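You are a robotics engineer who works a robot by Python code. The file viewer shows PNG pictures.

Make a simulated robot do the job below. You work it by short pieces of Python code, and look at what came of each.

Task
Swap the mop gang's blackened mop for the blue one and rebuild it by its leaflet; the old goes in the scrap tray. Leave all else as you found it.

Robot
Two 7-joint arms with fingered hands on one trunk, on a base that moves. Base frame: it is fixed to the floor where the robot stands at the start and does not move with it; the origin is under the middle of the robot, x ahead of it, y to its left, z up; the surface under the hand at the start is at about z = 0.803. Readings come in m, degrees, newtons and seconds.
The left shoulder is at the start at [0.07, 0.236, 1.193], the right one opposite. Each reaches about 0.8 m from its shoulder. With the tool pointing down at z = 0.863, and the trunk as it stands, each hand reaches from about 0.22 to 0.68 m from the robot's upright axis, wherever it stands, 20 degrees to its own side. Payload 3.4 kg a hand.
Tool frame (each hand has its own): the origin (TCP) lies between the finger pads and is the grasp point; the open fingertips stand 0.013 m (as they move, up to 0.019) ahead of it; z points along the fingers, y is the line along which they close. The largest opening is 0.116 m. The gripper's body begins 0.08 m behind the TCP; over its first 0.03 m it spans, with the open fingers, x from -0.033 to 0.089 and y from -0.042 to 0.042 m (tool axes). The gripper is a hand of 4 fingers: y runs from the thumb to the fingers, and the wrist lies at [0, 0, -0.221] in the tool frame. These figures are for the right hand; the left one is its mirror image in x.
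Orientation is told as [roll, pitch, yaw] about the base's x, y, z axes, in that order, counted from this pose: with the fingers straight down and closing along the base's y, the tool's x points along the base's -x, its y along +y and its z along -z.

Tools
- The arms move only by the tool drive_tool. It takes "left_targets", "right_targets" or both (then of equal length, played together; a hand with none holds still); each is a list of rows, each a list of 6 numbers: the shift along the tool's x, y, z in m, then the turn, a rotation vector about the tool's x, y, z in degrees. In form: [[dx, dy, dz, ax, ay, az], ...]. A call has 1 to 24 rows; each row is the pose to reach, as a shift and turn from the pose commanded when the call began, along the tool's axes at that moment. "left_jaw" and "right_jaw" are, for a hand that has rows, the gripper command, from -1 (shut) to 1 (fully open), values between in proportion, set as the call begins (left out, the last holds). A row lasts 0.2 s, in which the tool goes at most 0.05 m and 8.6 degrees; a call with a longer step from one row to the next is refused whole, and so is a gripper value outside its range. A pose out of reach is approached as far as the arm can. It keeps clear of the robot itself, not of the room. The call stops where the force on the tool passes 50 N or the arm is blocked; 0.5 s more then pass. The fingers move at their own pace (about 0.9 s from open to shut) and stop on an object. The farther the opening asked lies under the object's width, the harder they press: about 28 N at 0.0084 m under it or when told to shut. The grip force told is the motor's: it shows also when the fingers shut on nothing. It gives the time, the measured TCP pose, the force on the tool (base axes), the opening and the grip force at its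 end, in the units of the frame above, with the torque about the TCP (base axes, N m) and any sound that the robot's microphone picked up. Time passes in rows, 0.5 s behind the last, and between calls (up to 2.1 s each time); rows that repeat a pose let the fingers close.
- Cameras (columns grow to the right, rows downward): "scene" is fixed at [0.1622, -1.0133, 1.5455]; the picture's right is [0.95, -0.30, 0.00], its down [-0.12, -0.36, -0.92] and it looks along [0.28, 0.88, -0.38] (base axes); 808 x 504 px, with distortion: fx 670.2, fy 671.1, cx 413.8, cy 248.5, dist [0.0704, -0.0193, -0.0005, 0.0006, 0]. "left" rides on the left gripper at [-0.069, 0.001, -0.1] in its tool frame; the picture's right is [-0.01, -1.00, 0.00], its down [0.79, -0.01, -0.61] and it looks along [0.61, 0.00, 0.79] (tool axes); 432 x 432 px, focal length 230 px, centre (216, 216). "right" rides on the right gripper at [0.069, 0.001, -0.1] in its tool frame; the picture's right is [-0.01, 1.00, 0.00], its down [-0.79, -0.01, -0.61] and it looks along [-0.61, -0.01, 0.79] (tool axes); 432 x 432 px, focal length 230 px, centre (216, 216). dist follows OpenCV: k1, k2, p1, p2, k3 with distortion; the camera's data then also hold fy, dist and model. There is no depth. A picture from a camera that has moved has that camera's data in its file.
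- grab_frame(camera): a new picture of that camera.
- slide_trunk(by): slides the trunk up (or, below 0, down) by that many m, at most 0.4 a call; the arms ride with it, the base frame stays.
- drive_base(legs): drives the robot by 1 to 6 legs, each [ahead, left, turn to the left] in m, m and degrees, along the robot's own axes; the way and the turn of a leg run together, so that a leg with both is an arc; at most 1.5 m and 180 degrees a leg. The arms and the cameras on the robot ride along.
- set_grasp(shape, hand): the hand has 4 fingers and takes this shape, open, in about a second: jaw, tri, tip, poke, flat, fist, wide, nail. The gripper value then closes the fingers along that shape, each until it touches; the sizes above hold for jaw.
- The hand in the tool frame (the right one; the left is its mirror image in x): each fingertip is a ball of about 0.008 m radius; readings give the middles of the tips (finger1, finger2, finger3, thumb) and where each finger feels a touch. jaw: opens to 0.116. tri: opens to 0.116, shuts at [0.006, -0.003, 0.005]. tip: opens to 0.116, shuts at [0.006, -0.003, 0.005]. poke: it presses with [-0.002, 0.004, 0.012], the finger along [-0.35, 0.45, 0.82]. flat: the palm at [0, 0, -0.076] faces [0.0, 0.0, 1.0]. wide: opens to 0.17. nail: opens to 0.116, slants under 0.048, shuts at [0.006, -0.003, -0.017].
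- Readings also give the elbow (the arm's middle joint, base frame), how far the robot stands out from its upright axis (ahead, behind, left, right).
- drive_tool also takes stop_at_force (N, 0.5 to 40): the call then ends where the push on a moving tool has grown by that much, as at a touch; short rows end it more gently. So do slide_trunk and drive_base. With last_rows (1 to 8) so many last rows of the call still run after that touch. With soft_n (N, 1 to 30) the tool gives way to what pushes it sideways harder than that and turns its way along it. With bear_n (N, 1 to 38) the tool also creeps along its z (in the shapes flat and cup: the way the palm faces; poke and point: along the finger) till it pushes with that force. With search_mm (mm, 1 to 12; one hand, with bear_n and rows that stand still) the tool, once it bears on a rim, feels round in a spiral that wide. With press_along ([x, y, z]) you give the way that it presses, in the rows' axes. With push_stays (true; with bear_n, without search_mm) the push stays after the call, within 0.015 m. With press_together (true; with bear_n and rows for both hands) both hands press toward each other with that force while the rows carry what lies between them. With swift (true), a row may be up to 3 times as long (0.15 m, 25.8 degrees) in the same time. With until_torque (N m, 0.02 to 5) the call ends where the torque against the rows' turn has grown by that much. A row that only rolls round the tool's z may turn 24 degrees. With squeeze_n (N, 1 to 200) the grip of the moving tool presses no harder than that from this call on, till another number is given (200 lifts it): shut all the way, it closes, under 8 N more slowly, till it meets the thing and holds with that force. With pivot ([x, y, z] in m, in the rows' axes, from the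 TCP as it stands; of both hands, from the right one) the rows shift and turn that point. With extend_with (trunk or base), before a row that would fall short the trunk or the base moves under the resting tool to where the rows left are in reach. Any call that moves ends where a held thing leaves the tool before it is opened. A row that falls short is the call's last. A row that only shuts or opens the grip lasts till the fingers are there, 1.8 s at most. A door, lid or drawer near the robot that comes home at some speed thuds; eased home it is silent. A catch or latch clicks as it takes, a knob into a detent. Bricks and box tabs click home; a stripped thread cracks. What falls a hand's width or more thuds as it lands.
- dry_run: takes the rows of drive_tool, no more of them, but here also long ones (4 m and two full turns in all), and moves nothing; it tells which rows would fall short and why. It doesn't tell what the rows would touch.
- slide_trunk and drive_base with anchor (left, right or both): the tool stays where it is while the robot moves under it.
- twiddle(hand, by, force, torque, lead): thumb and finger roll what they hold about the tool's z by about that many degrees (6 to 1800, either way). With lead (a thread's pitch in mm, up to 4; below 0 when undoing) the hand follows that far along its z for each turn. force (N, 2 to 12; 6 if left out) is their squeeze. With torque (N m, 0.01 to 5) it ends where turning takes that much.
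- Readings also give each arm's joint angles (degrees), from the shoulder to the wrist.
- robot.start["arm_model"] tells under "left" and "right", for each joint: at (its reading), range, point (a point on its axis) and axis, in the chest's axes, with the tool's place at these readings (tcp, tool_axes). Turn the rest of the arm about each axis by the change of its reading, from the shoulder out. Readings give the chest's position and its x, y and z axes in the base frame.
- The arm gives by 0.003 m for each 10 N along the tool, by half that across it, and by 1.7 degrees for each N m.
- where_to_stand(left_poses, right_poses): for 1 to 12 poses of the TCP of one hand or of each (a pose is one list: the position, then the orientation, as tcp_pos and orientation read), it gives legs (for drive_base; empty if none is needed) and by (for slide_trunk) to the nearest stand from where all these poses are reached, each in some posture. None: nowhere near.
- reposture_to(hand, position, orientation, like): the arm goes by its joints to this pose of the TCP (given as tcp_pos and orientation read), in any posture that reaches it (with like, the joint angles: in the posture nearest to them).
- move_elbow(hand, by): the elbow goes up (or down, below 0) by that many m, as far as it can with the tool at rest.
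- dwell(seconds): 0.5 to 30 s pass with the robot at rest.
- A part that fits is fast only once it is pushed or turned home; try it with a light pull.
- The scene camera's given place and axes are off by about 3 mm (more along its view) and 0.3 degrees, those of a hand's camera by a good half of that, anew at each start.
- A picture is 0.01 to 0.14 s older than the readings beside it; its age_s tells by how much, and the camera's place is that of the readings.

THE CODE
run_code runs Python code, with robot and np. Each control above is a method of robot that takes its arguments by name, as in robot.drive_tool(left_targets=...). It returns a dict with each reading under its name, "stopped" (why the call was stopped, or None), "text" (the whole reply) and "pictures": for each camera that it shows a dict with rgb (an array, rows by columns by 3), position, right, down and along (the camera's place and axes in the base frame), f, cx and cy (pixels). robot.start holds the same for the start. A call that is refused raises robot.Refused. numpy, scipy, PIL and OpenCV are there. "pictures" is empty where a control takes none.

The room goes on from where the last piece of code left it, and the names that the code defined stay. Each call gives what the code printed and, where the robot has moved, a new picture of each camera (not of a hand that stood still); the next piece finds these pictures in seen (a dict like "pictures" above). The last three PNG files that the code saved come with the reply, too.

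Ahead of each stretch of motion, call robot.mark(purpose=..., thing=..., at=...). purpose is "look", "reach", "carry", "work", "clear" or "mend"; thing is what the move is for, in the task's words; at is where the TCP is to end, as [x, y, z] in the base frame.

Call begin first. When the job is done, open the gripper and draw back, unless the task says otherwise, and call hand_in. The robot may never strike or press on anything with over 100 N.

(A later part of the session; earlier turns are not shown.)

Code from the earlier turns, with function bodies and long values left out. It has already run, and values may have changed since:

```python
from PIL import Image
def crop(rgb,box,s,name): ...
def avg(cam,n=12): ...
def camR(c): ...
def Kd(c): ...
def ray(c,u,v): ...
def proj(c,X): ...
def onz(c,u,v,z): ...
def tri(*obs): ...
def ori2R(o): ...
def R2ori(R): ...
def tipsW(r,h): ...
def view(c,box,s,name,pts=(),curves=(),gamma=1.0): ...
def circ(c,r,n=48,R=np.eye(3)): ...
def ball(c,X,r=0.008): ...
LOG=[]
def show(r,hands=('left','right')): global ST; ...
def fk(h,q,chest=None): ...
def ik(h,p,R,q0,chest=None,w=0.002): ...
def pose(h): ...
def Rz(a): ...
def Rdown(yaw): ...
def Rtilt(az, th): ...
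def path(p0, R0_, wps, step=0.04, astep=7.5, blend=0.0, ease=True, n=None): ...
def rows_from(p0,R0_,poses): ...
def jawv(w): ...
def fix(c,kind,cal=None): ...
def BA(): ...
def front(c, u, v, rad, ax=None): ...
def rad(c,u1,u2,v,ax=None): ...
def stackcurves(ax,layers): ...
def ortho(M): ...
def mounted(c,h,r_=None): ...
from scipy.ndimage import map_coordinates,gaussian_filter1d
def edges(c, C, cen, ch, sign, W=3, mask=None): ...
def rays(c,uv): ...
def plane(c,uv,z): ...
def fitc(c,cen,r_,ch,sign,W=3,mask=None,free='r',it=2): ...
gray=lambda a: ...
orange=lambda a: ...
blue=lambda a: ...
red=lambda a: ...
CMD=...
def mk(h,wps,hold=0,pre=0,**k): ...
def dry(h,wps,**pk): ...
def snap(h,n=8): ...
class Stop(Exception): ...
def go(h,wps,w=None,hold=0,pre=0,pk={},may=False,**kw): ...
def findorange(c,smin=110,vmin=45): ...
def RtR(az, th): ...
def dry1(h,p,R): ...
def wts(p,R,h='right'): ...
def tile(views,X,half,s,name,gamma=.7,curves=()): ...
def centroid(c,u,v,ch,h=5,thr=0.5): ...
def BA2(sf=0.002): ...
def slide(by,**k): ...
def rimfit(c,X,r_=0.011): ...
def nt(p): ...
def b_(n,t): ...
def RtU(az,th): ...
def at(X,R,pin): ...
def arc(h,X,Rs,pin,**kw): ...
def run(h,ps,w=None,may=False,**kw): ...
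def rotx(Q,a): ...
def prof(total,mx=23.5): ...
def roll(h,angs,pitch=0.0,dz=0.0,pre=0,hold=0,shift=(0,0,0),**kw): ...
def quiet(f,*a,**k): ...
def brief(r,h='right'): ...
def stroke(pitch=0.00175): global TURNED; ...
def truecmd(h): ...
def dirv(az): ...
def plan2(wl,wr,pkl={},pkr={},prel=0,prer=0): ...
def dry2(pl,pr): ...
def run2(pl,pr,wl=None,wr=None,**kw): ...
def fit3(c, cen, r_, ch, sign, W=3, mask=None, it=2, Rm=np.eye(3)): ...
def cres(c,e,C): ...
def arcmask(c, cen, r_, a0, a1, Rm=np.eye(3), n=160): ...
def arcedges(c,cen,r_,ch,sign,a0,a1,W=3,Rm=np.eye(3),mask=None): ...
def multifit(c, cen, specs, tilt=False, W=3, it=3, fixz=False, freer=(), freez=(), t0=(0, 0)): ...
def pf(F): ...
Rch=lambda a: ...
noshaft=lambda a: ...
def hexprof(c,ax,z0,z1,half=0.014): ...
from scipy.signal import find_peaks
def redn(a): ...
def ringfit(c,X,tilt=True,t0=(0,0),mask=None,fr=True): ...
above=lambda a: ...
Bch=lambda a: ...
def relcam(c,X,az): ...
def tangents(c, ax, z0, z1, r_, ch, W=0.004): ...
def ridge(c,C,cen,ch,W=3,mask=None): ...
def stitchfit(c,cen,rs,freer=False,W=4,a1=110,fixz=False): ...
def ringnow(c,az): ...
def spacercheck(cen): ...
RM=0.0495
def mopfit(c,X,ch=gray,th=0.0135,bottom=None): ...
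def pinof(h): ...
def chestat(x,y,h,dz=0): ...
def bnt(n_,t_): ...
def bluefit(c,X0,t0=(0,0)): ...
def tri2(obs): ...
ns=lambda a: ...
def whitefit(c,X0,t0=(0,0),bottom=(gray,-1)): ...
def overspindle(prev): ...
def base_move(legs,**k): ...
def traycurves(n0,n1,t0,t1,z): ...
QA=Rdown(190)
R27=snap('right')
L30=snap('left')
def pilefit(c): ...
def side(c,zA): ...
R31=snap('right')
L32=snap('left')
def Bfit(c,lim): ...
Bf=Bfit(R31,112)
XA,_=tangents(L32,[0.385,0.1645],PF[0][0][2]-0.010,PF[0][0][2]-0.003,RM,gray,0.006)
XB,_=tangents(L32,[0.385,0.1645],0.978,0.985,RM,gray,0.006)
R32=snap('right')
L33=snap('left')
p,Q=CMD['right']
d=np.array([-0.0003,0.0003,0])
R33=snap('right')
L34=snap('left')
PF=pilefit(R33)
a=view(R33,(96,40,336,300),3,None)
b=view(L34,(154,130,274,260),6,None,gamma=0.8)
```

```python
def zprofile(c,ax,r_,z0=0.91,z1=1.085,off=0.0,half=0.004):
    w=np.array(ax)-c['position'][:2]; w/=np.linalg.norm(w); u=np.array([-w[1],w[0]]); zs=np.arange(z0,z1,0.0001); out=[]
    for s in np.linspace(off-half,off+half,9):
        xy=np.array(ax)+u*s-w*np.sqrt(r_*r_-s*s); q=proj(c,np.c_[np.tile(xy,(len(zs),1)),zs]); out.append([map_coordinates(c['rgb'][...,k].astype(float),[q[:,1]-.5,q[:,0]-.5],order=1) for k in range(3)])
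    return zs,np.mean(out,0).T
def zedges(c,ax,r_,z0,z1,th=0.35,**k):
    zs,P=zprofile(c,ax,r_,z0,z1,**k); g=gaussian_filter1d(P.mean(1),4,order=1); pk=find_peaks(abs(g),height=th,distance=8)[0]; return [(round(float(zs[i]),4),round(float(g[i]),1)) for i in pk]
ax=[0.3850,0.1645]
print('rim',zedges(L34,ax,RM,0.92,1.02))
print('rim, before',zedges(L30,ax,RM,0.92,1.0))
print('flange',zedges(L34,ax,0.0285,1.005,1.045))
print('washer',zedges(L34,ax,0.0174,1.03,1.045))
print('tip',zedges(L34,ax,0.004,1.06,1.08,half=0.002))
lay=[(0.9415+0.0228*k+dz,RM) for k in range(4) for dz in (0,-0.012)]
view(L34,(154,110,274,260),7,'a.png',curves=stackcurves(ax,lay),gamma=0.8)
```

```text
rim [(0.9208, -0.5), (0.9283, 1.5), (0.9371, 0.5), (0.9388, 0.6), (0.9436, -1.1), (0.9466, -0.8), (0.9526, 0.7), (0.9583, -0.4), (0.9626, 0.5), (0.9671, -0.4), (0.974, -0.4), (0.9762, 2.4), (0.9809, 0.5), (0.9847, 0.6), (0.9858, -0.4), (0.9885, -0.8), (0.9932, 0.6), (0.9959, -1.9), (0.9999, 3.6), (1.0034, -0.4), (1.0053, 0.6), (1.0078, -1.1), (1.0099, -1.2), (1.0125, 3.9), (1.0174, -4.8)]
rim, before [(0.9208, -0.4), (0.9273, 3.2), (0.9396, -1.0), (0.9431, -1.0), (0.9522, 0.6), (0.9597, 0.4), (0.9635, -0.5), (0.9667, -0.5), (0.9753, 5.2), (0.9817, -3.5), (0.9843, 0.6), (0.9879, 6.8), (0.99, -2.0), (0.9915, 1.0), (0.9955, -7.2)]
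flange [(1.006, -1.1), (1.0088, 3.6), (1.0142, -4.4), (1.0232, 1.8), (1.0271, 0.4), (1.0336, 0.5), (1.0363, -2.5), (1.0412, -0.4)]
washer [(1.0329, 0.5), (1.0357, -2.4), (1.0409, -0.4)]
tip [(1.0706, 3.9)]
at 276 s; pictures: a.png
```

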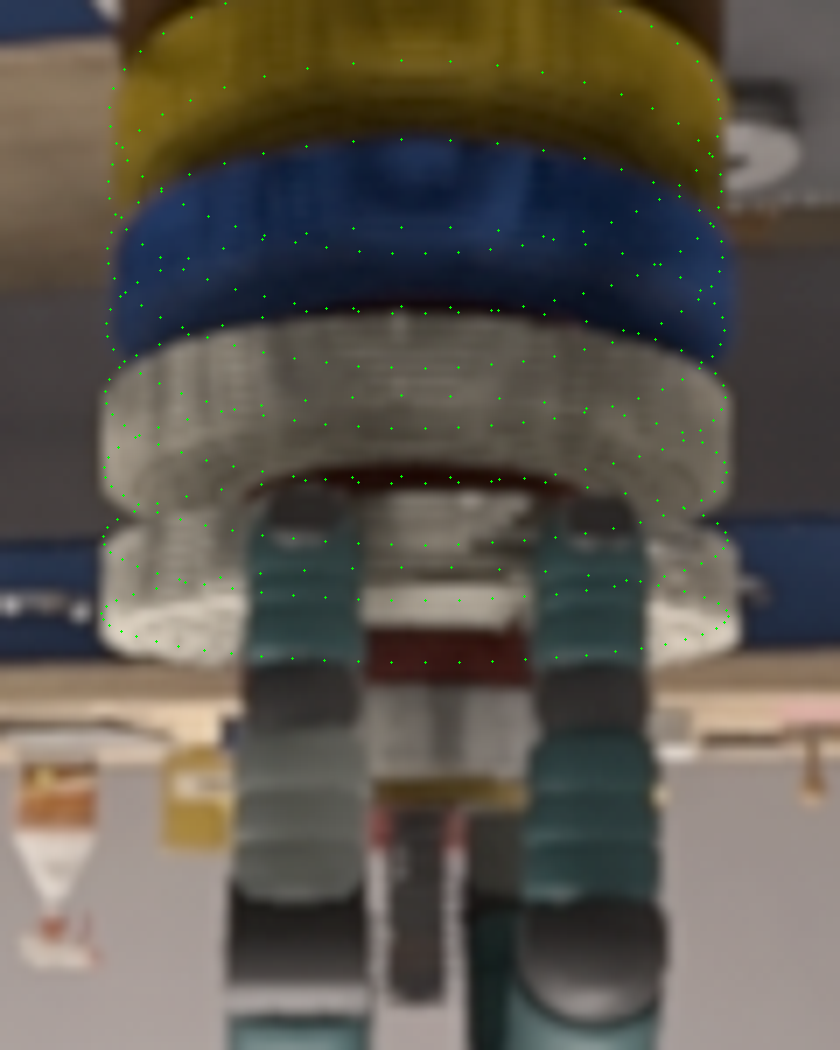

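```python
for r in LOG:
    if 'right_tcp_pos' in r and 84<r['clock']<143:
        print(r['clock'],r['right_tcp_pos'],round(r['right_orientation'][2]%360),'F',r['right_force'],'Tz',r['right_ft_torque'][2],'w',r['right_width'],r['right_gripper_force'],r['right_shape'],r.get('heard'),(r['stopped'] or '')[:70])
N0=fitc(R27,[0.537,-0.052,0.8205],0.021,gray,-1,W=8,free='r'); print(N0)
Nh=fitc(R27,N0[0],0.0055,gray,1,W=3,free='r'); print(Nh)
view(R27,(295,105,365,225),8,'a.png',curves=[circ(N0[0],N0[1]),circ(Nh[0],Nh[1],16)])
```

```text
88.3 [0.3856, 0.1655, 1.06] 37 F [0.3, -0.6, 0.2] Tz 0.0 w 0.0408 0.1 tip None 
92.6 [0.3879, 0.1641, 1.0604] 332 F [0.9, -2.7, -6.4] Tz -0.04 w 0.0247 28.3 tip None 
97.7 [0.3867, 0.1652, 1.06] 32 F [-0.1, 0.1, 0.2] Tz 0.0 w 0.0418 0.0 tip None 
101.9 [0.3873, 0.1645, 1.0605] 332 F [1.0, -2.2, -6.4] Tz -0.04 w 0.0275 27.7 tip None 
106.6 [0.3864, 0.1651, 1.061] 32 F [0.3, -0.5, 0.4] Tz 0.01 w 0.0398 0.1 tip None 
110.9 [0.3861, 0.1645, 1.0637] 332 F [-0.5, -2.5, -5.0] Tz -0.03 w 0.0257 28.0 tip None 
115.7 [0.3872, 0.1645, 1.0637] 17 F [-0.2, -1.3, 0.1] Tz 0.0 w 0.0414 0.1 tip None 
120.2 [0.3873, 0.1631, 1.0653] 332 F [-1.0, -2.4, -2.7] Tz -0.01 w 0.026 28.0 tip None 
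124.7 [0.3866, 0.1645, 1.0638] 17 F [0.3, 0.4, -0.2] Tz 0.05 w 0.0404 0.1 tip None 
129.2 [0.3866, 0.1645, 1.0684] 332 F [-3.1, -2.0, -1.8] Tz -0.01 w 0.0255 28.0 tip None 
130.8 [0.3837, 0.1646, 1.0919] 332 F [0.3, -0.4, -1.3] Tz -0.02 w 0.0256 27.7 tip None 
134.3 [0.5384, -0.0493, 0.8309] 250 F [-0.2, 0.1, -1.9] Tz -0.01 w 0.0255 28.6 tip None 
135.8 [0.5373, -0.0517, 0.8217] 250 F [-0.2, 0.2, -0.5] Tz -0.01 w 0.0256 28.0 tip None stopped in row 5 (right hand): the force on the tool changed by as muc
140.3 [0.3816, 0.1624, 1.0651] 250 F [-0.3, -0.6, -0.8] Tz -0.01 w 0.1154 0.0 tip None 
141.8 [0.384, 0.1645, 1.0101] 250 F [0.1, 0.3, -0.4] Tz 0.0 w 0.1154 0.1 tip None 
(array([ 0.5376, -0.052 ,  0.8205]), 0.02038, 120, 0.18)
(array([ 0.5377, -0.0521,  0.8205]), 0.00578, 120, 0.1)
at 276 s; pictures: a.png
```

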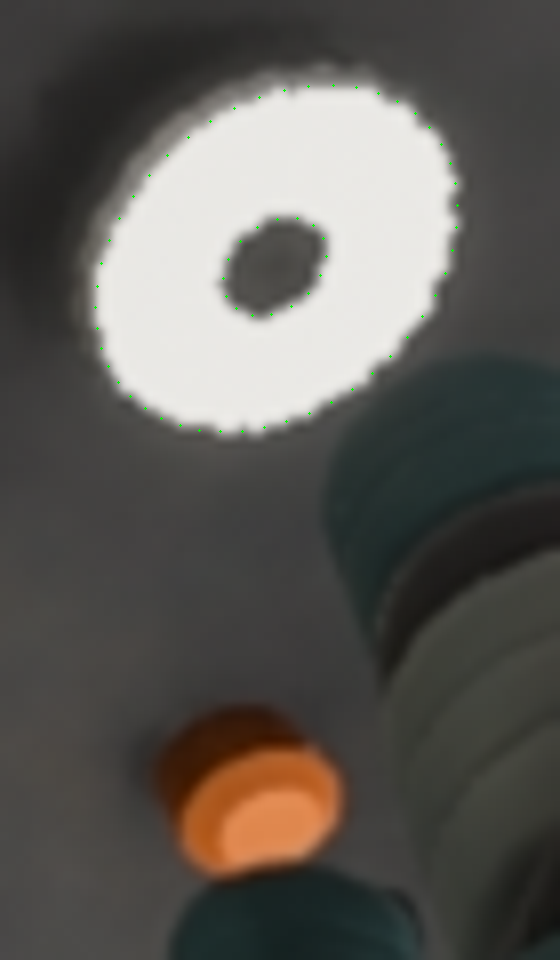

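```python
p,Q=CMD['right']; p=truecmd('right'); CMD['right']=(p,QA)
robot.mark(purpose='clear',thing='second white mop with spacer, flange and washer',at=list(map(float,p+[0.01,-0.012,0.085])))
r=go('right',[(p+[0,0,0.06],QA),(p+[0.01,-0.012,0.085],Rdown(200))],w=0.105,pre=2,pk=dict(step=0.04,blend=0.4))
NP=np.array([0.5372,-0.0525]); QN=Rdown(270)
robot.mark(purpose='reach',thing='knurled nut',at=[*map(float,NP),0.8217])
p,Q=CMD['right']
wps=[(p+[0.06,-0.08,0.005],Rdown(220)),([*NP,0.90],QN),([*NP,0.845],QN)]
rows,_=mk('right',wps,step=0.04,blend=0.9); t=robot.dry_run(right_targets=rows)['text']; print(t[:60]); assert t.startswith('every row')
r=go('right',wps,w=0.05,pk=dict(step=0.04,blend=0.9))
R34=snap('right'); L35=snap('left')
N0=fitc(R34,[*NP,0.8205],0.0200,gray,-1,W=8,free='z'); print(N0)
Nh=fitc(R34,N0[0],0.006,gray,1,W=3,free='r'); print(Nh)
a=view(R34,(146,80,286,240),5,None,curves=[circ(N0[0],N0[1]),circ(Nh[0],Nh[1],16)]); b=view(L35,(154,110,274,270),5,None,gamma=0.8)
Image.fromarray(np.hstack([a,b])).save('a.png')
```

```text
6 rows
t 277.9 stopped: None
right {'tcp_pos': [0.3961, 0.1522, 1.0971], 'orientation': [-0.1, 0.0, -160.0], 'force': [0.2, 0.3, 0.6], 'ft_torque': [-0.03, 0.01, 0.0], 'width': 0.1061, 'gripper_force': 0.1, 'shape': 'tip', 'fingertips': [[0.0185, 0.0601, 0.0051], [-0.0192, 0.0602, 0.0047], [-0.0184, -0.0611, 0.0051], [0.019, -0.0618, 0.0054]], 'joint angles': [104.2, -15.7, -81.9, 62.4, -79.7, 99.7, -30.1], 'elbow': [0.3121, -0.1412, 1.2609]}
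{"right joints allow a turn about the tool's z of": [210.0, -140.0], 'trunk travel left (down, up)': [-0.702, 0.238], 'robot x, y, heading': [0.0006, -0.0008, 0.2], 'chest position': [-0.0014, -0.0027, 1.1966]}
  off command, mm [-0.2  0.5 -1.3]
every row is in reach
right fingertips at the last pose, as 
12 rows
t 280.8 stopped: None
right {'tcp_pos': [0.5393, -0.0542, 0.8441], 'orientation': [-0.3, 0.1, -89.8], 'force': [-0.1, 1.3, 0.7], 'ft_torque': [0.0, 0.0, -0.02], 'width': 0.0493, 'gripper_force': 0.0, 'shape': 'tip', 'fingertips': [[0.0192, 0.0327, 0.0052], [-0.0188, 0.0323, 0.004], [-0.0184, -0.0327, 0.0055], [0.0184, -0.0336, 0.0044]], 'joint angles': [78.1, 12.1, -95.9, 62.9, -96.6, 77.3, -128.2], 'elbow': [0.3324, -0.27, 1.1369]}
{"right joints allow a turn about the tool's z of": [300.0, -40.0], 'trunk travel left (down, up)': [-0.702, 0.238], 'robot x, y, heading': [0.0006, -0.0008, 0.2], 'chest position': [0.0011, -0.0027, 1.196]}
  off command, mm [ 2.1 -1.7 -0.9]
right noise 1.772416410529345
left noise 1.5503007983744106
(array([ 0.5378, -0.0512,  0.821 ]), 0.02, 120, 0.21)
(array([ 0.5378, -0.0511,  0.821 ]), 0.0059, 120, 0.06)
at 281 s; pictures: scene, right, a.png
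```

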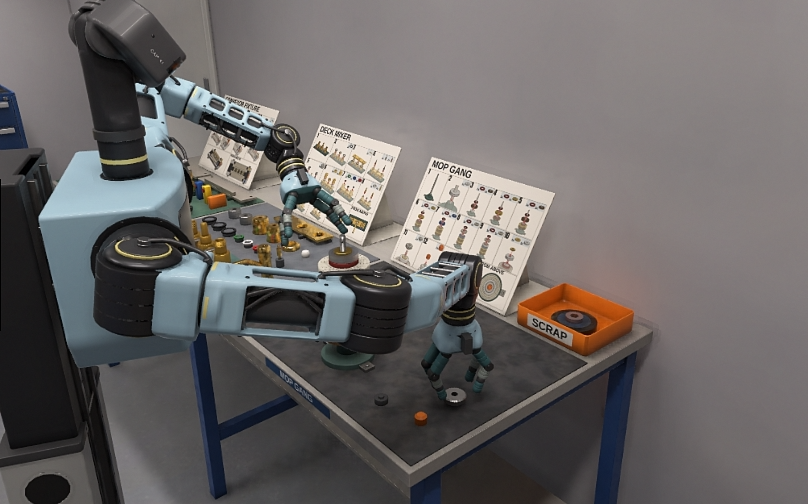

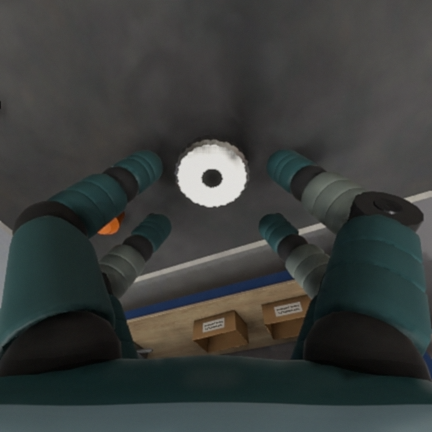

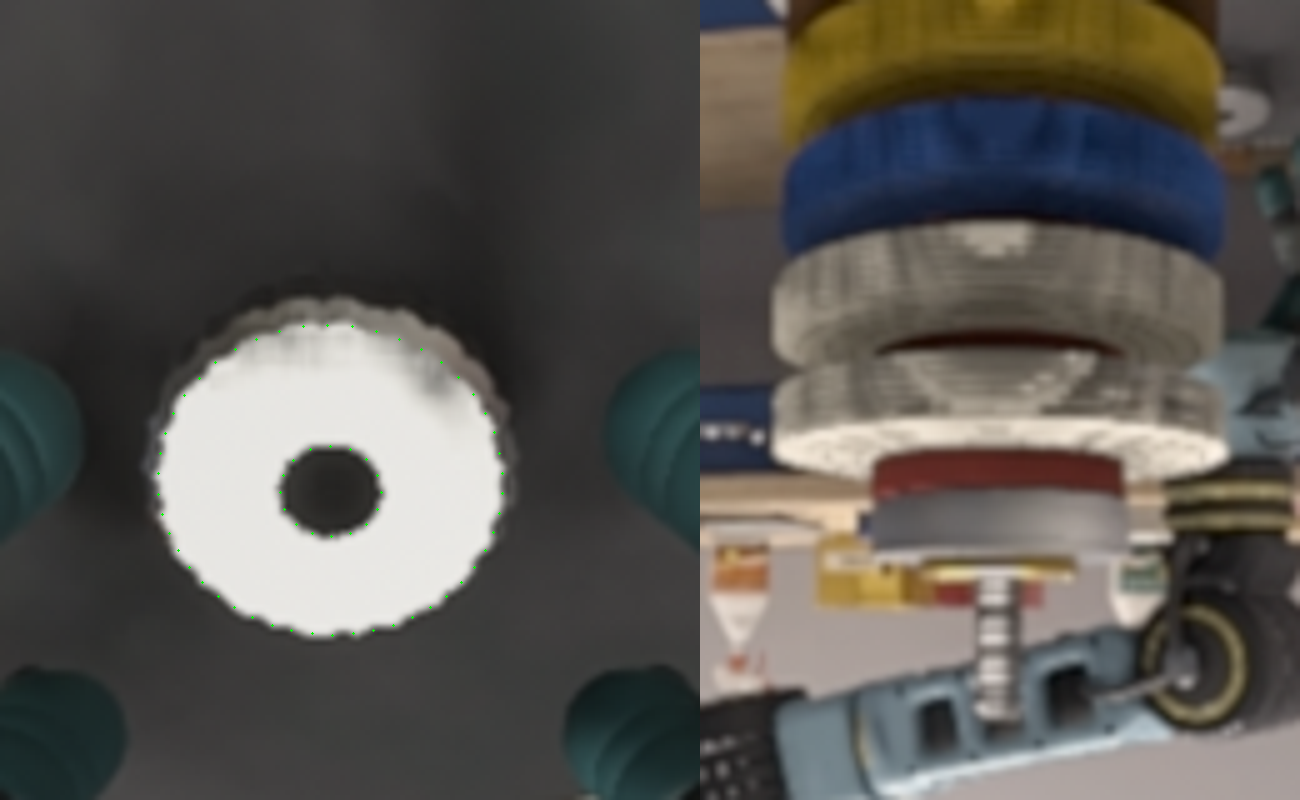

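```python
p,Q=CMD['right']; d=np.array([-0.0015,0.0025,0])
r=run('right',[(p+d*f+[0,0,-z],Q) for f,z in ((0.7,0.009),(1,0.018),(1,0.0226))])
R35=snap('right'); N0=fitc(R35,[0.5378,-0.0512,0.821],0.0200,gray,-1,W=5,free='z'); print(N0,((N0[0]-pose('right')[0])*1000).round(1))
```

```text
3 rows
t 281.8 stopped: None
right {'tcp_pos': [0.536, -0.0503, 0.8229], 'orientation': [-0.3, 0.1, -89.8], 'force': [-0.1, -0.2, 0.6], 'ft_torque': [0.01, 0.02, 0.0], 'width': 0.0493, 'gripper_force': 0.1, 'shape': 'tip', 'fingertips': [[0.0192, 0.0327, 0.0052], [-0.0188, 0.0323, 0.004], [-0.0184, -0.0327, 0.0055], [0.0184, -0.0336, 0.0044]], 'joint angles': [76.1, 10.9, -96.8, 61.2, -97.6, 75.2, -128.2], 'elbow': [0.3292, -0.2652, 1.1273]}
{"right joints allow a turn about the tool's z of": [300.0, -40.0], 'trunk travel left (down, up)': [-0.702, 0.238], 'robot x, y, heading': [0.0006, -0.0008, 0.2], 'chest position': [0.0011, -0.0027, 1.196]}
  off command, mm [ 0.3 -0.3  0.5]
right noise 2.327944376660966
(array([ 0.5376, -0.0511,  0.8202]), 0.02, 111, 0.24) [ 1.6 -0.8 -2.7]
at 282 s; pictures: scene, right
```

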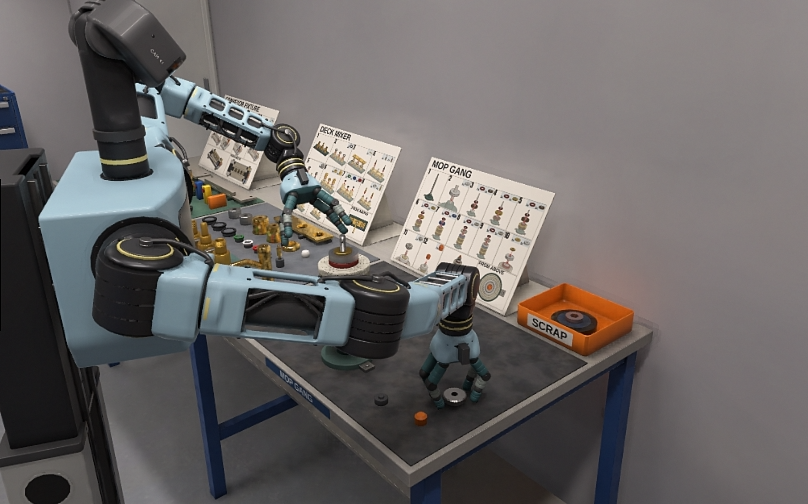

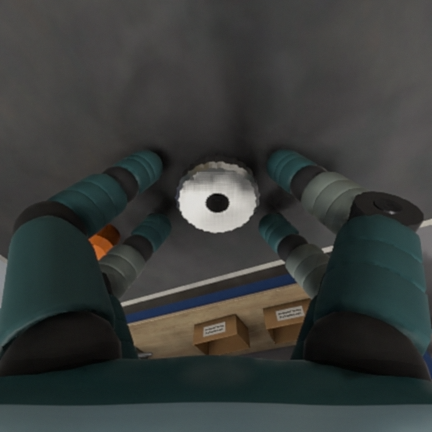

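```python
p,Q=CMD['right']
r=run('right',[(p+[0.0012,-0.0011,-0.0018],Q)]*4,w=0,squeeze_n=28)
R36=snap('right')
def nutfit(c,dz=-0.001):
    p,Q=c['tcp']; Nh=fitc(c,p+[0,0,dz],0.0059,gray,1,W=4,free='z'); N0=fitc(c,Nh[0],0.0200,gray,-1,W=4,free='z'); Nh=fitc(c,N0[0],0.0059,gray,1,W=3,free='r')
    print('rim',N0[0].round(4),'tool',(Q.T@(N0[0]-p)*1000).round(1),N0[2:],'hole',Nh[0].round(4),'tool',(Q.T@(Nh[0]-p)*1000).round(1),Nh[1:]); return N0,Nh
N0,Nh=nutfit(R36); view(R36,(156,140,276,260),8,'a.png',curves=[circ(N0[0],N0[1]),circ(Nh[0],Nh[1],16)])
```

```text
4 rows
t 283.1 stopped: None
right {'tcp_pos': [0.5383, -0.0511, 0.8187], 'orientation': [-0.3, 0.1, -89.8], 'force': [0.5, -0.8, -0.4], 'mean force': [0.08, 0.07, 0.14], 'ft_torque': [0.0, 0.0, -0.02], 'width': 0.0247, 'gripper_force': 19.4, 'shape': 'tip', 'fingertips': [[0.0186, 0.0201, 0.0035], [-0.0191, 0.02, 0.004], [-0.0192, -0.0189, 0.0039], [0.0192, -0.0179, 0.0044]], 'touch': [[0.015, 0.0157, 0.0049], [-0.0154, 0.0161, 0.0043], [-0.0154, -0.0154, 0.004], [0.0148, -0.0153, 0.0041]], 'joint angles': [75.8, 10.6, -96.9, 60.3, -97.6, 74.9, -128.7], 'elbow': [0.3296, -0.2644, 1.126]}
{"right joints allow a turn about the tool's z of": [300.0, -40.0], 'trunk travel left (down, up)': [-0.702, 0.238], 'robot x, y, heading': [0.0006, -0.0008, 0.2], 'chest position': [0.0014, -0.0028, 1.1959]}
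  off command, mm [ 1.4 -0.  -1.9]
right noise 0.9974159468250817
rim [ 0.5391 -0.0516  0.8195] tool [-0.5  0.8 -0.8] (114, 0.22) hole [ 0.5392 -0.0514  0.8195] tool [-0.3  0.9 -0.8] (0.006, 120, 0.06)
at 283 s; pictures: scene, right, a.png
```

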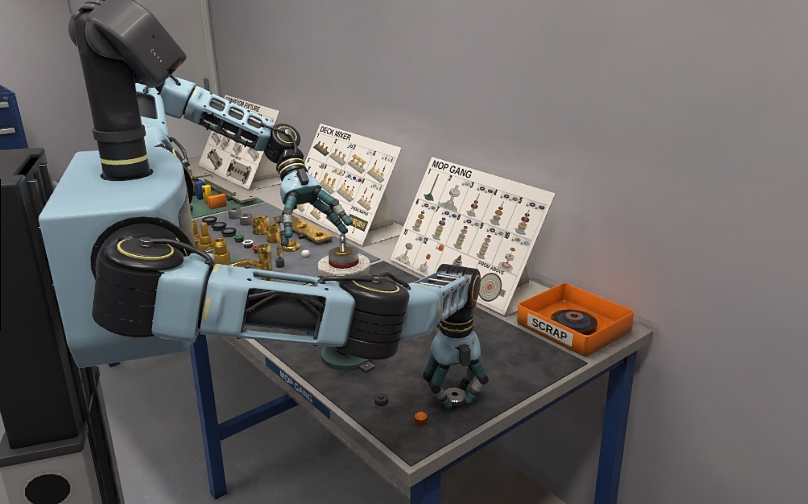

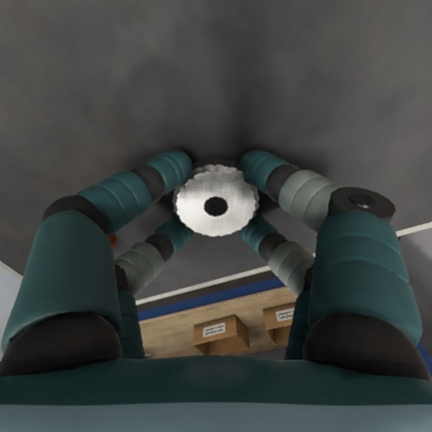

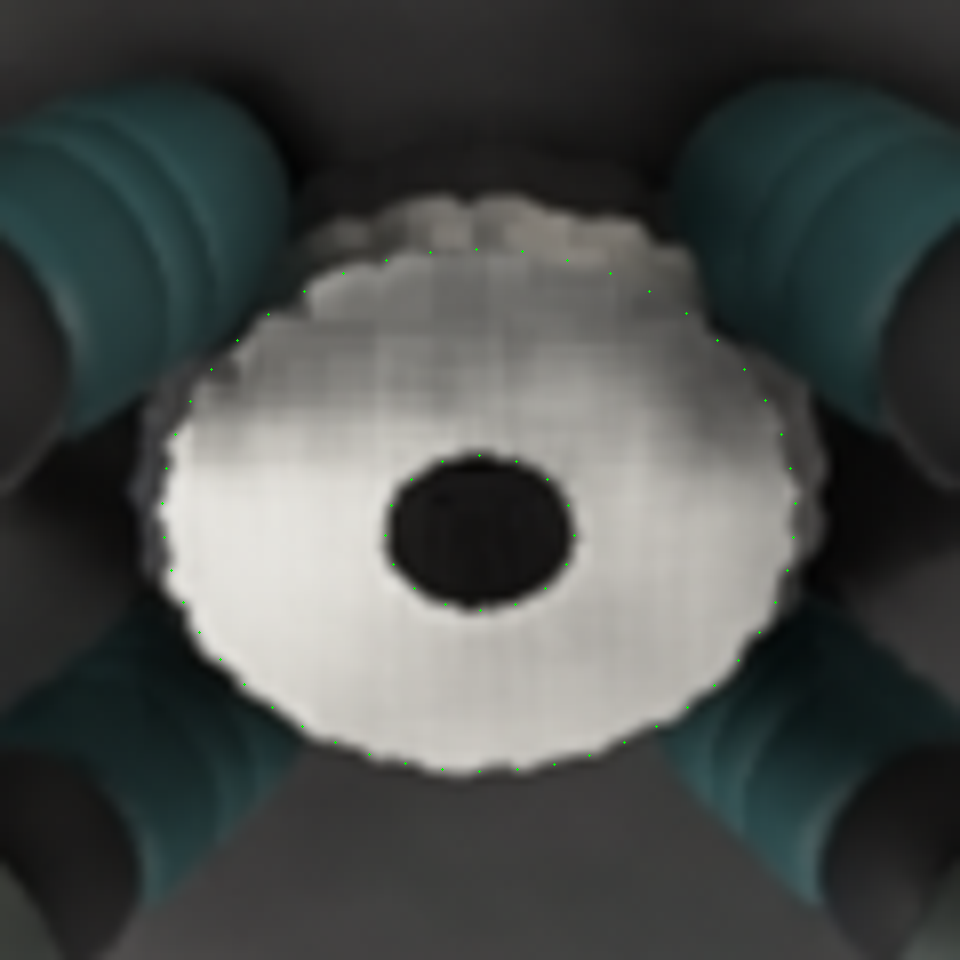

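```python
p0,Q0=CMD['right']; QS=Rdown(332); pe=np.array([0.3855,0.1640,1.093])
ps=[(p0+[0,0,z],Q0) for z in (0.004,0.018)]
ps+=path(*ps[-1],[(p0+[-0.03,0.04,0.21],Rdown(295)),(pe+[0.035,-0.05,0.018],Rdown(325)),(pe+[0,0,0.018],QS),(pe,QS)],step=0.04,blend=0.45)
t=robot.dry_run(right_targets=rows_from(p0,Q0,ps))['text']; print(t[:80]); assert t.startswith('every row')
robot.mark(purpose='carry',thing='knurled nut onto the spindle',at=[0.3855,0.164,1.06])
r=run('right',ps,may=True)
R37=snap('right'); L36=snap('left'); N0,Nh=nutfit(R37)
a=view(R37,(126,60,306,260),4,None,curves=[circ(N0[0],N0[1]),circ(Nh[0],Nh[1],16)]); b=view(L36,(174,200,254,300),8,None,gamma=0.8)
Image.fromarray(np.hstack([a,b])).save('a.png')
```

```text
every row is in reach
right fingertips at the last pose, as now bent (base frame
15 rows
t 286.8 stopped: None
right {'tcp_pos': [0.3854, 0.1616, 1.0929], 'orientation': [0.1, -0.1, -28.3], 'force': [0.3, 0.4, -0.6], 'ft_torque': [0.0, -0.02, 0.02], 'width': 0.0246, 'gripper_force': 27.8, 'shape': 'tip', 'fingertips': [[0.0191, 0.0179, 0.0042], [-0.0182, 0.0193, 0.0042], [-0.0192, -0.0189, 0.0039], [0.0198, -0.0171, 0.0033]], 'touch': [[0.0159, 0.0154, 0.0043], [-0.0147, 0.0162, 0.0043], [-0.0164, -0.0152, 0.0037], [0.0163, -0.0141, 0.0034]], 'joint angles': [102.8, -17.5, -80.5, 62.5, -81.8, 100.3, -160.0], 'elbow': [0.3125, -0.1316, 1.2566]}
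{"right joints allow a turn about the tool's z of": [340.0, -10.0], 'trunk travel left (down, up)': [-0.702, 0.238], 'robot x, y, heading': [0.0006, -0.0008, 0.2], 'chest position': [-0.0015, -0.0022, 1.1951]}
  off command, mm [-0.1 -2.4 -0.1]
right noise 3.7349142796957535
left noise 3.1237255238667814
rim [0.3812 0.1646 1.0996] tool [ 5.1  0.6 -6.8] (98, 0.23) hole [0.3826 0.1637 1.0996] tool [ 3.5  0.5 -6.7] (0.0058, 120, 0.06)
at 287 s; pictures: scene, right, a.png
```

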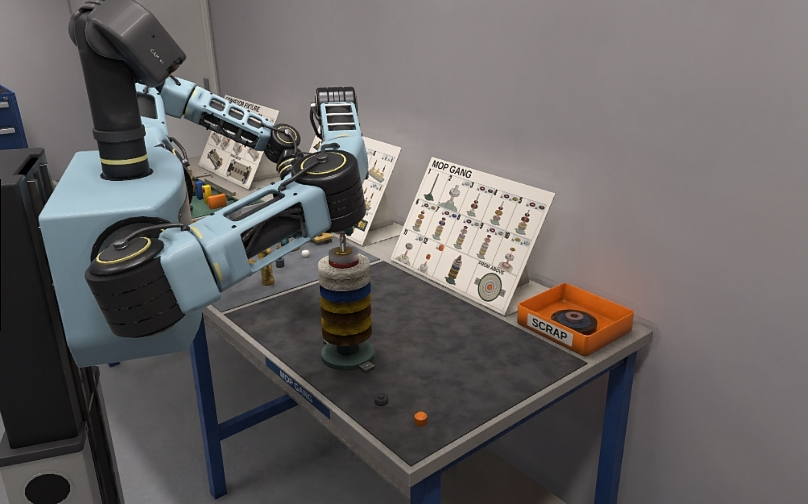

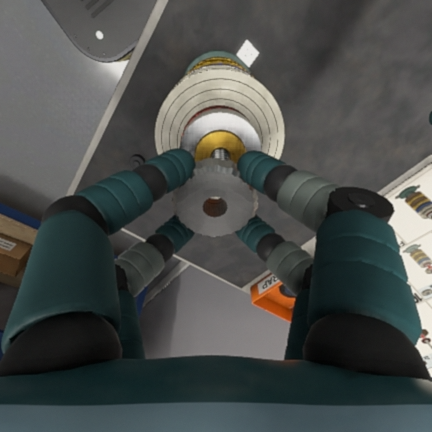

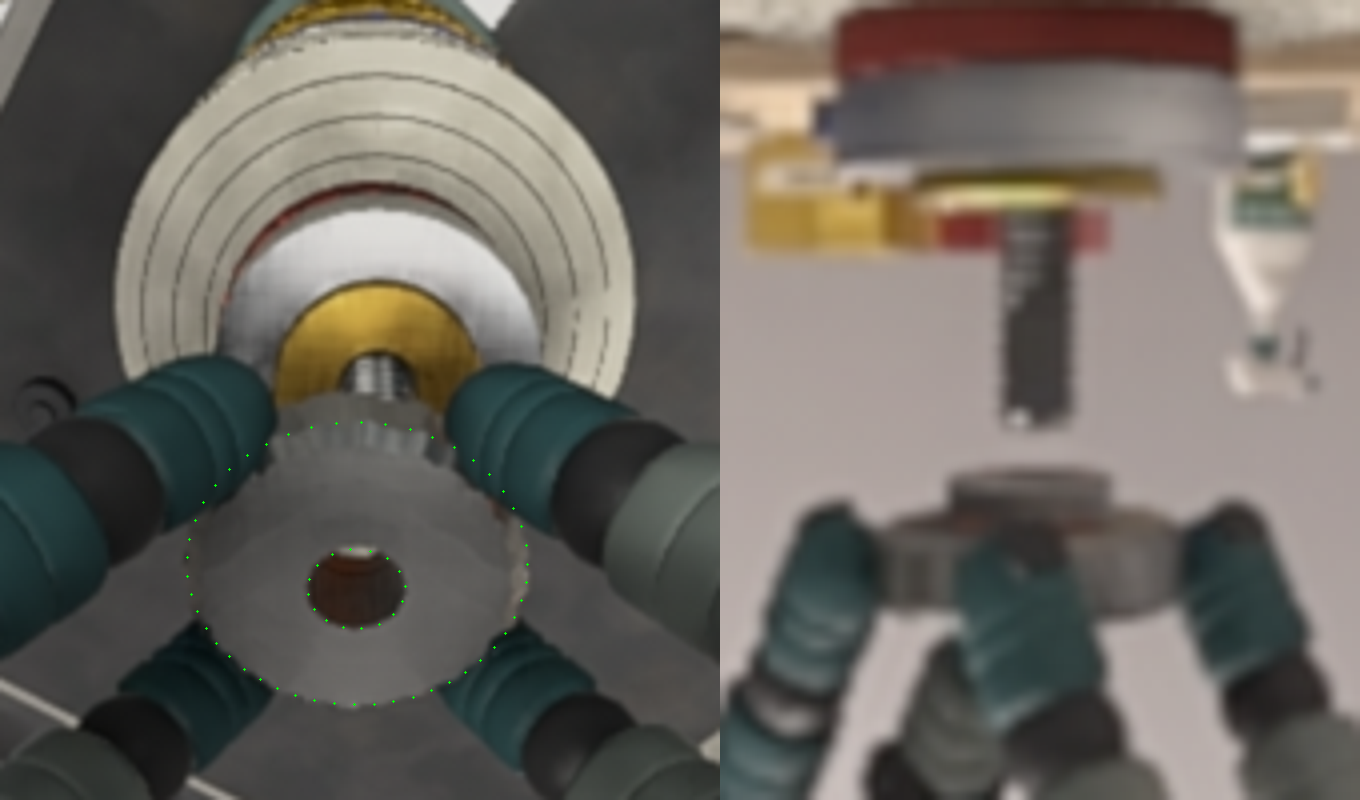

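```python
def nutover(cR,cL):
    p,Q=cR['tcp']; Nh=fitc(cR,p+[0,0,0.0008],0.0059,gray,1,W=3,free='r',mask=lambda a:a[1]>200); print('hole',Nh[0].round(4),'tool',(Q.T@(Nh[0]-p)*1000).round(1),Nh[1:])
    hx=proj(cR,np.array([[0.3855,0.1645,1.039]]))[0]
    M_=fitc(cR,[0.3855,0.1645,1.0118],RM,gray,-1,W=6,mask=lambda a:95<a[1]<145,free='z'); print('mop A',M_)
    M2=fitc(cR,[0.3855,0.1645,1.0118],RM,gray,-1,W=6,mask=lambda a:a[1]<145,free=None); print('mop A fixed z',M2)
    W_=fitc(cR,[0.3855,0.1645,1.0395],0.0174,orange,-1,W=5,mask=lambda a:a[1]<hx[1]-4,free=None); print('washer',W_)
    zb=p[2]-0.0142
    XN,_=tangents(cL,[0.385,0.1645],zb+0.001,zb+0.003,0.0127,gray,0.005); XT,_=tangents(cL,[0.385,0.1645],1.055,1.066,0.0057,gray,0.004)
    w=np.array([0.385,0.1645])-cL['position'][:2]; w/=np.linalg.norm(w); u=np.array([-w[1],w[0]])
    lat=lambda X:(X-cL['position'][:2])@u/((X-cL['position'][:2])@w)*0.255*1000
    print('side: thread minus nut along',u.round(2),round(lat(XT)-lat(XN),2),'mm')
    v=Q[:2,1]; print('above: axis minus hole along',v.round(2),[round((F[0][:2]-Nh[0][:2])@v*1000,2) for F in (M_,M2,W_)])
    A_=np.array([u,v]); d=np.linalg.solve(A_,[lat(XT)-lat(XN),(M2[0][:2]-Nh[0][:2])@v*1000]); print('shift',d.round(2),'by right cam alone',((M2[0][:2]-Nh[0][:2])*1000).round(2))
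    return d
d=nutover(R37,L36)
```

```text
hole [0.3862 0.1617 1.0937] tool [-0.7  0.4 -0.8] (0.00622, 91, 0.05)
mop A (array([0.385 , 0.1662, 1.0145]), 0.0495, 30, 0.06)
mop A fixed z (array([0.3849, 0.1662, 1.0118]), 0.0495, 61, 0.27)
washer (array([0.3844, 0.1667, 1.0395]), 0.0174, 58, 0.06)
side: thread minus nut along [0.98 0.22] 1.04 mm
above: axis minus hole along [0.47 0.88] [np.float64(3.41), np.float64(3.39), np.float64(3.59)]
shift [0.22 3.73] by right cam alone [-1.32  4.56]
at 287 s; pictures: none, as the robot has not moved
```

```python
p,Q=CMD['right']; dd=np.array([0.0001,0.0036,0])
r=run('right',[(p+dd*0.8+[0,0,-0.0025],Q),(p+dd+[0,0,-0.0045],Q)],may=True)
R38=snap('right'); L37=snap('left'); d=nutover(R38,L37)
a=view(R38,(126,60,306,260),4,None); b=view(L37,(174,200,254,300),8,None,gamma=0.8)
Image.fromarray(np.hstack([a,b])).save('a.png')
```

```text
2 rows
t 287.8 stopped: None
right {'tcp_pos': [0.3847, 0.165, 1.0874], 'orientation': [0.1, -0.1, -28.3], 'force': [0.8, 0.4, -1.5], 'ft_torque': [0.04, 0.02, -0.03], 'width': 0.0247, 'gripper_force': 27.7, 'shape': 'tip', 'fingertips': [[0.0191, 0.0179, 0.0042], [-0.0182, 0.0193, 0.0042], [-0.0192, -0.0189, 0.0039], [0.0198, -0.0171, 0.0033]], 'touch': [[0.0161, 0.0151, 0.0044], [-0.0156, 0.0159, 0.004], [-0.0157, -0.0149, 0.0035], [0.0159, -0.0148, 0.0034]], 'joint angles': [102.4, -18.5, -80.9, 61.4, -82.1, 99.8, -160.3], 'elbow': [0.3087, -0.1297, 1.2546]}
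{"right joints allow a turn about the tool's z of": [330.0, -10.0], 'trunk travel left (down, up)': [-0.702, 0.238], 'robot x, y, heading': [0.0006, -0.0008, 0.2], 'chest position': [-0.0017, -0.0021, 1.1951]}
  off command, mm [-0.9 -2.6 -1.1]
right noise 4.1796028323754335
left noise 3.0261669907626447
hole [0.3857 0.1651 1.0882] tool [-0.8  0.5 -0.8] (0.00621, 92, 0.05)
mop A (array([0.3842, 0.1649, 1.0139]), 0.0495, 30, 0.05)
mop A fixed z (array([0.384 , 0.1649, 1.0118]), 0.0495, 58, 0.23)
washer (array([0.3835, 0.1656, 1.0395]), 0.0174, 57, 0.08)
side: thread minus nut along [0.98 0.22] -0.89 mm
above: axis minus hole along [0.47 0.88] [np.float64(-0.87), np.float64(-0.94), np.float64(-0.54)]
shift [-0.77 -0.65] by right cam alone [-1.69 -0.16]
at 288 s; pictures: scene, right, a.png
```

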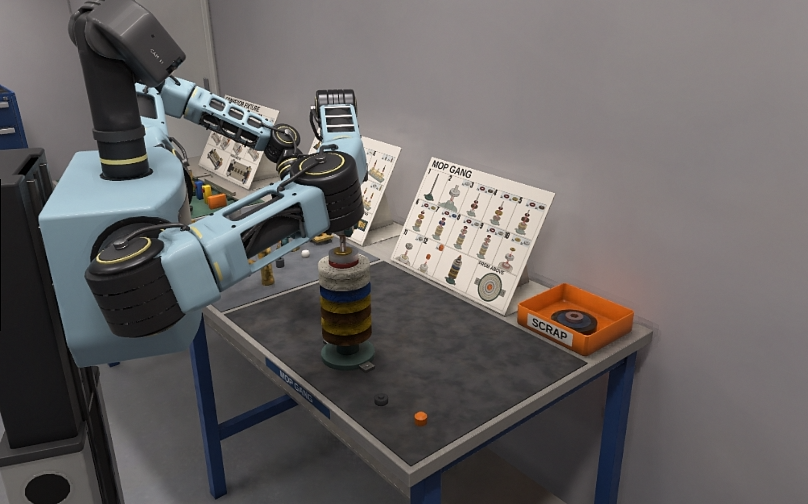

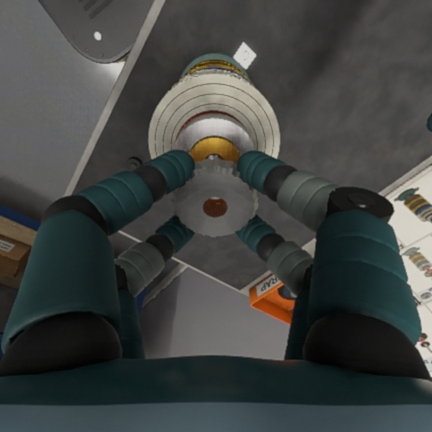

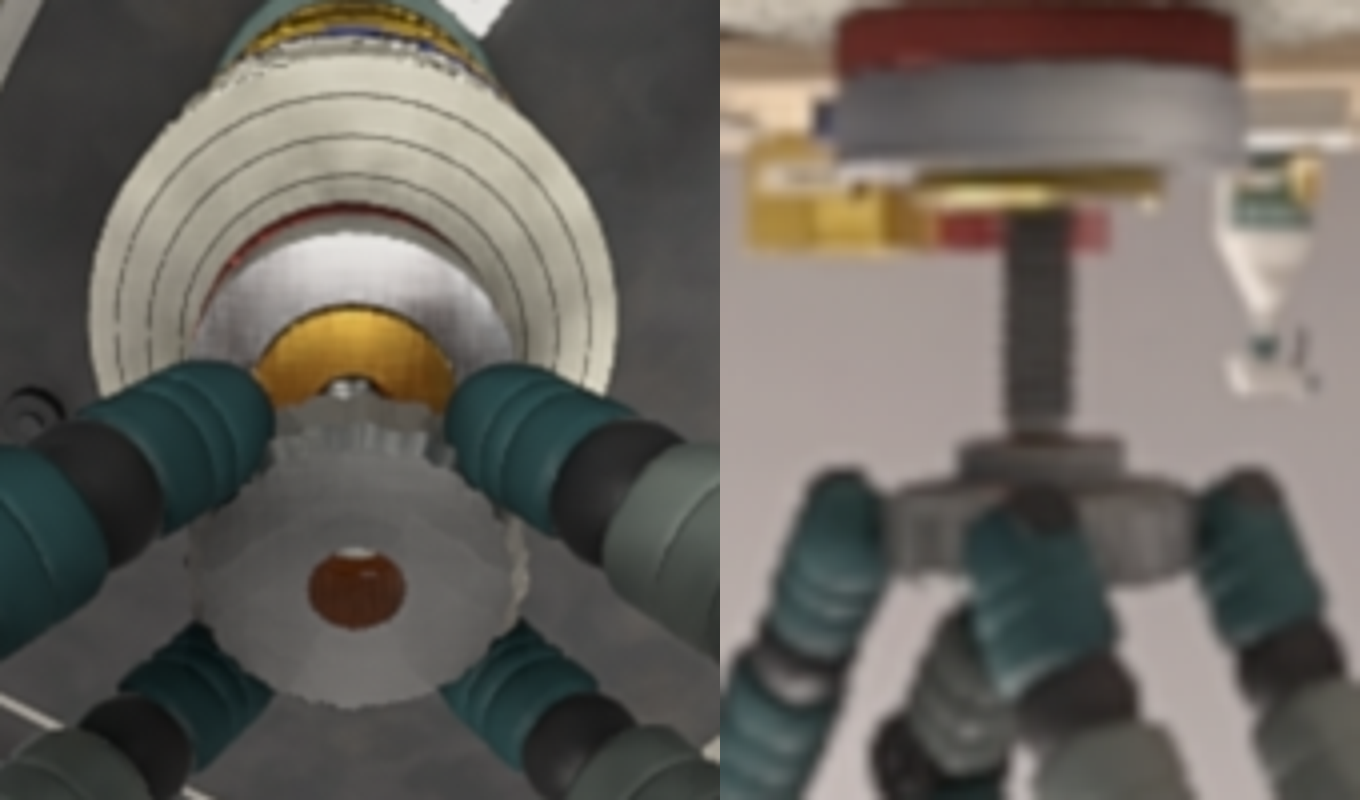

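```python
p,Q=CMD['right']; dd=np.array([-0.0009,-0.0004,0])
r=run('right',[(p+dd+[0,0,-z],Q) for z in (0.001,0.003,0.005,0.008,0.013,0.019,0.024,0.028,0.031)],may=True,stop_at_force=5)
R39=snap('right'); L38=snap('left')
a=view(R39,(126,60,306,260),4,None); b=view(L38,(174,200,254,300),8,None,gamma=0.8)
Image.fromarray(np.hstack([a,b])).save('a.png')
```

```text
9 rows
t 289.3 stopped: stopped in row 5 (right hand): the force on the tool changed by as much as was asked; the commanded pose now lies on the row's line, as far along as the tool got
right {'tcp_pos': [0.3857, 0.1675, 1.0857], 'orientation': [0.0, -0.1, -28.3], 'force': [0.7, -2.6, 0.6], 'ft_torque': [-0.02, -0.02, 0.0], 'width': 0.0248, 'gripper_force': 27.9, 'shape': 'tip', 'fingertips': [[0.0191, 0.0179, 0.0042], [-0.0182, 0.0193, 0.0042], [-0.0192, -0.0189, 0.0039], [0.0198, -0.0171, 0.0033]], 'touch': [[0.0156, 0.0144, 0.0039], [-0.0148, 0.0165, 0.0039], [-0.016, -0.0156, 0.0037], [0.0163, -0.0143, 0.0039]], 'joint angles': [102.2, -18.8, -81.2, 61.3, -82.3, 99.6, -160.2], 'elbow': [0.308, -0.1267, 1.2514]}
{"right joints allow a turn about the tool's z of": [330.0, -10.0], 'trunk travel left (down, up)': [-0.702, 0.238], 'robot x, y, heading': [0.0006, -0.0008, 0.2], 'chest position': [-0.0017, -0.0026, 1.195], 'stopped in row 5 (right hand)': "the force on the tool changed by as much as was asked; the commanded pose now lies on the row's line, as far along as the tool got"}
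  off command, mm [ 1.   0.3 28.2]
right noise 3.8853387960818617
left noise 2.9364725277539865
at 289 s; pictures: scene, a.png
```

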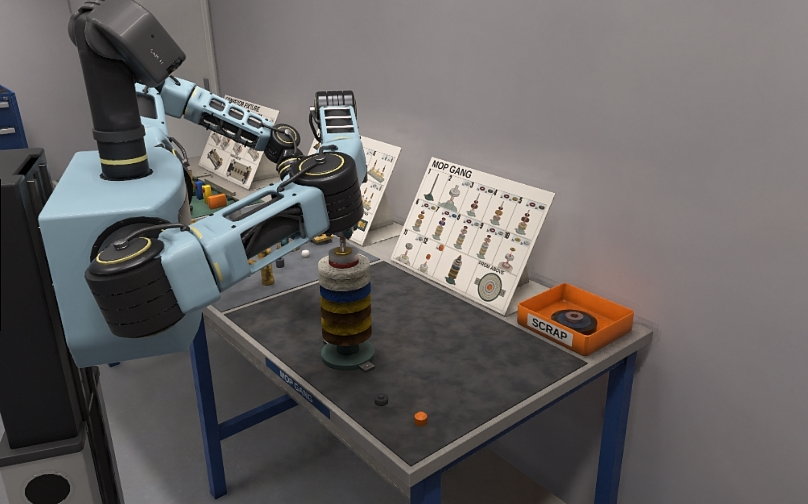

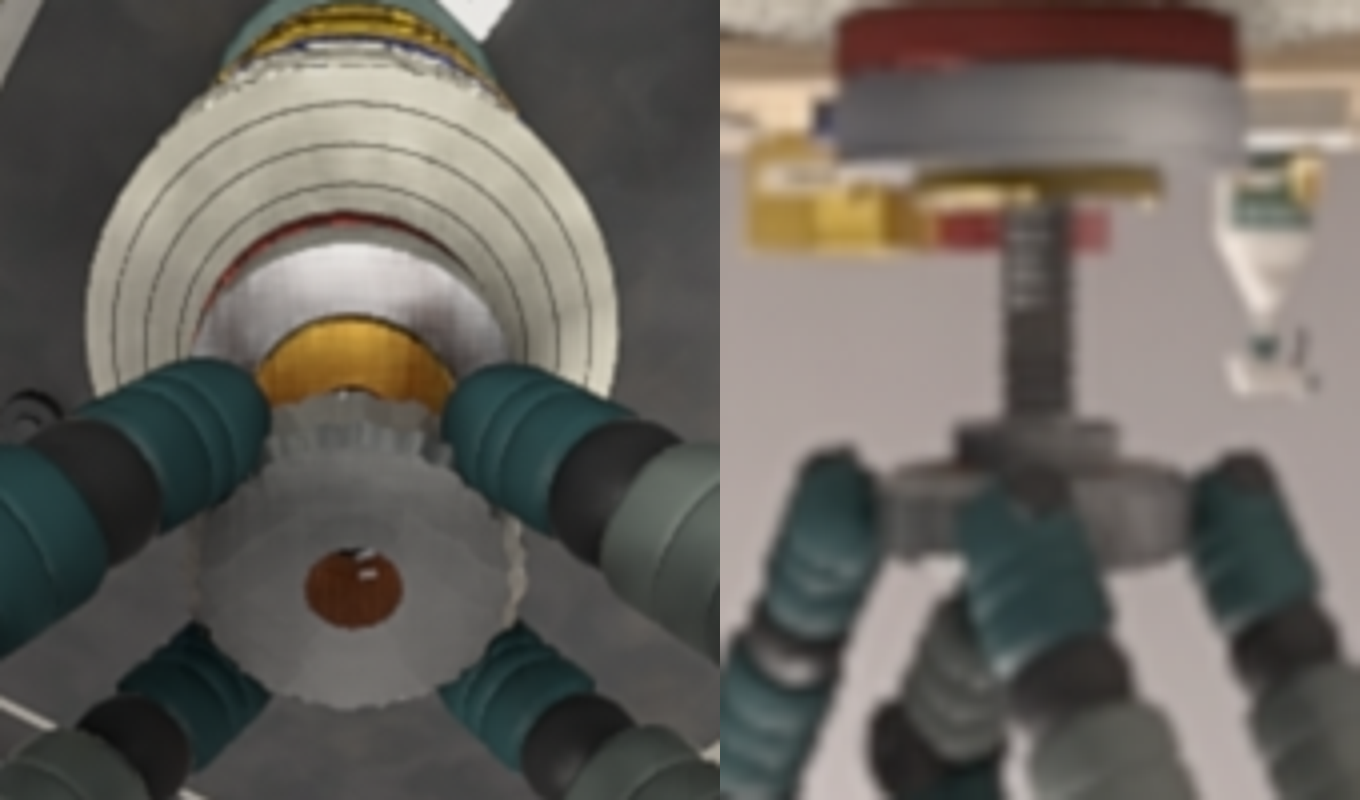

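```python
d=nutover(R39,L38); print(truecmd('right').round(4),pose('right')[0])
a=view(R38,(196,190,236,225),18,None,gamma=0.7); b=view(R39,(196,190,236,225),18,None,gamma=0.7); Image.fromarray(np.hstack([a,b])).save('a.png')
view(L38,(194,240,234,270),24,'b.png',gamma=0.7)
```

```text
hole [0.3864 0.1673 1.0865] tool [-0.7  0.1 -0.8] (0.00622, 92, 0.05)
mop A (array([0.3858, 0.1667, 1.0144]), 0.0495, 30, 0.04)
mop A fixed z (array([0.3855, 0.1669, 1.0118]), 0.0495, 56, 0.24)
washer (array([0.3853, 0.1673, 1.0395]), 0.0174, 54, 0.16)
side: thread minus nut along [0.98 0.22] 0.02 mm
above: axis minus hole along [0.47 0.88] [np.float64(-0.81), np.float64(-0.83), np.float64(-0.53)]
shift [ 0.27 -1.08] by right cam alone [-0.94 -0.43]
[0.3844 0.1673 1.0852] [0.3857 0.1675 1.0857]
at 289 s; pictures: scene, a.png, b.png
```

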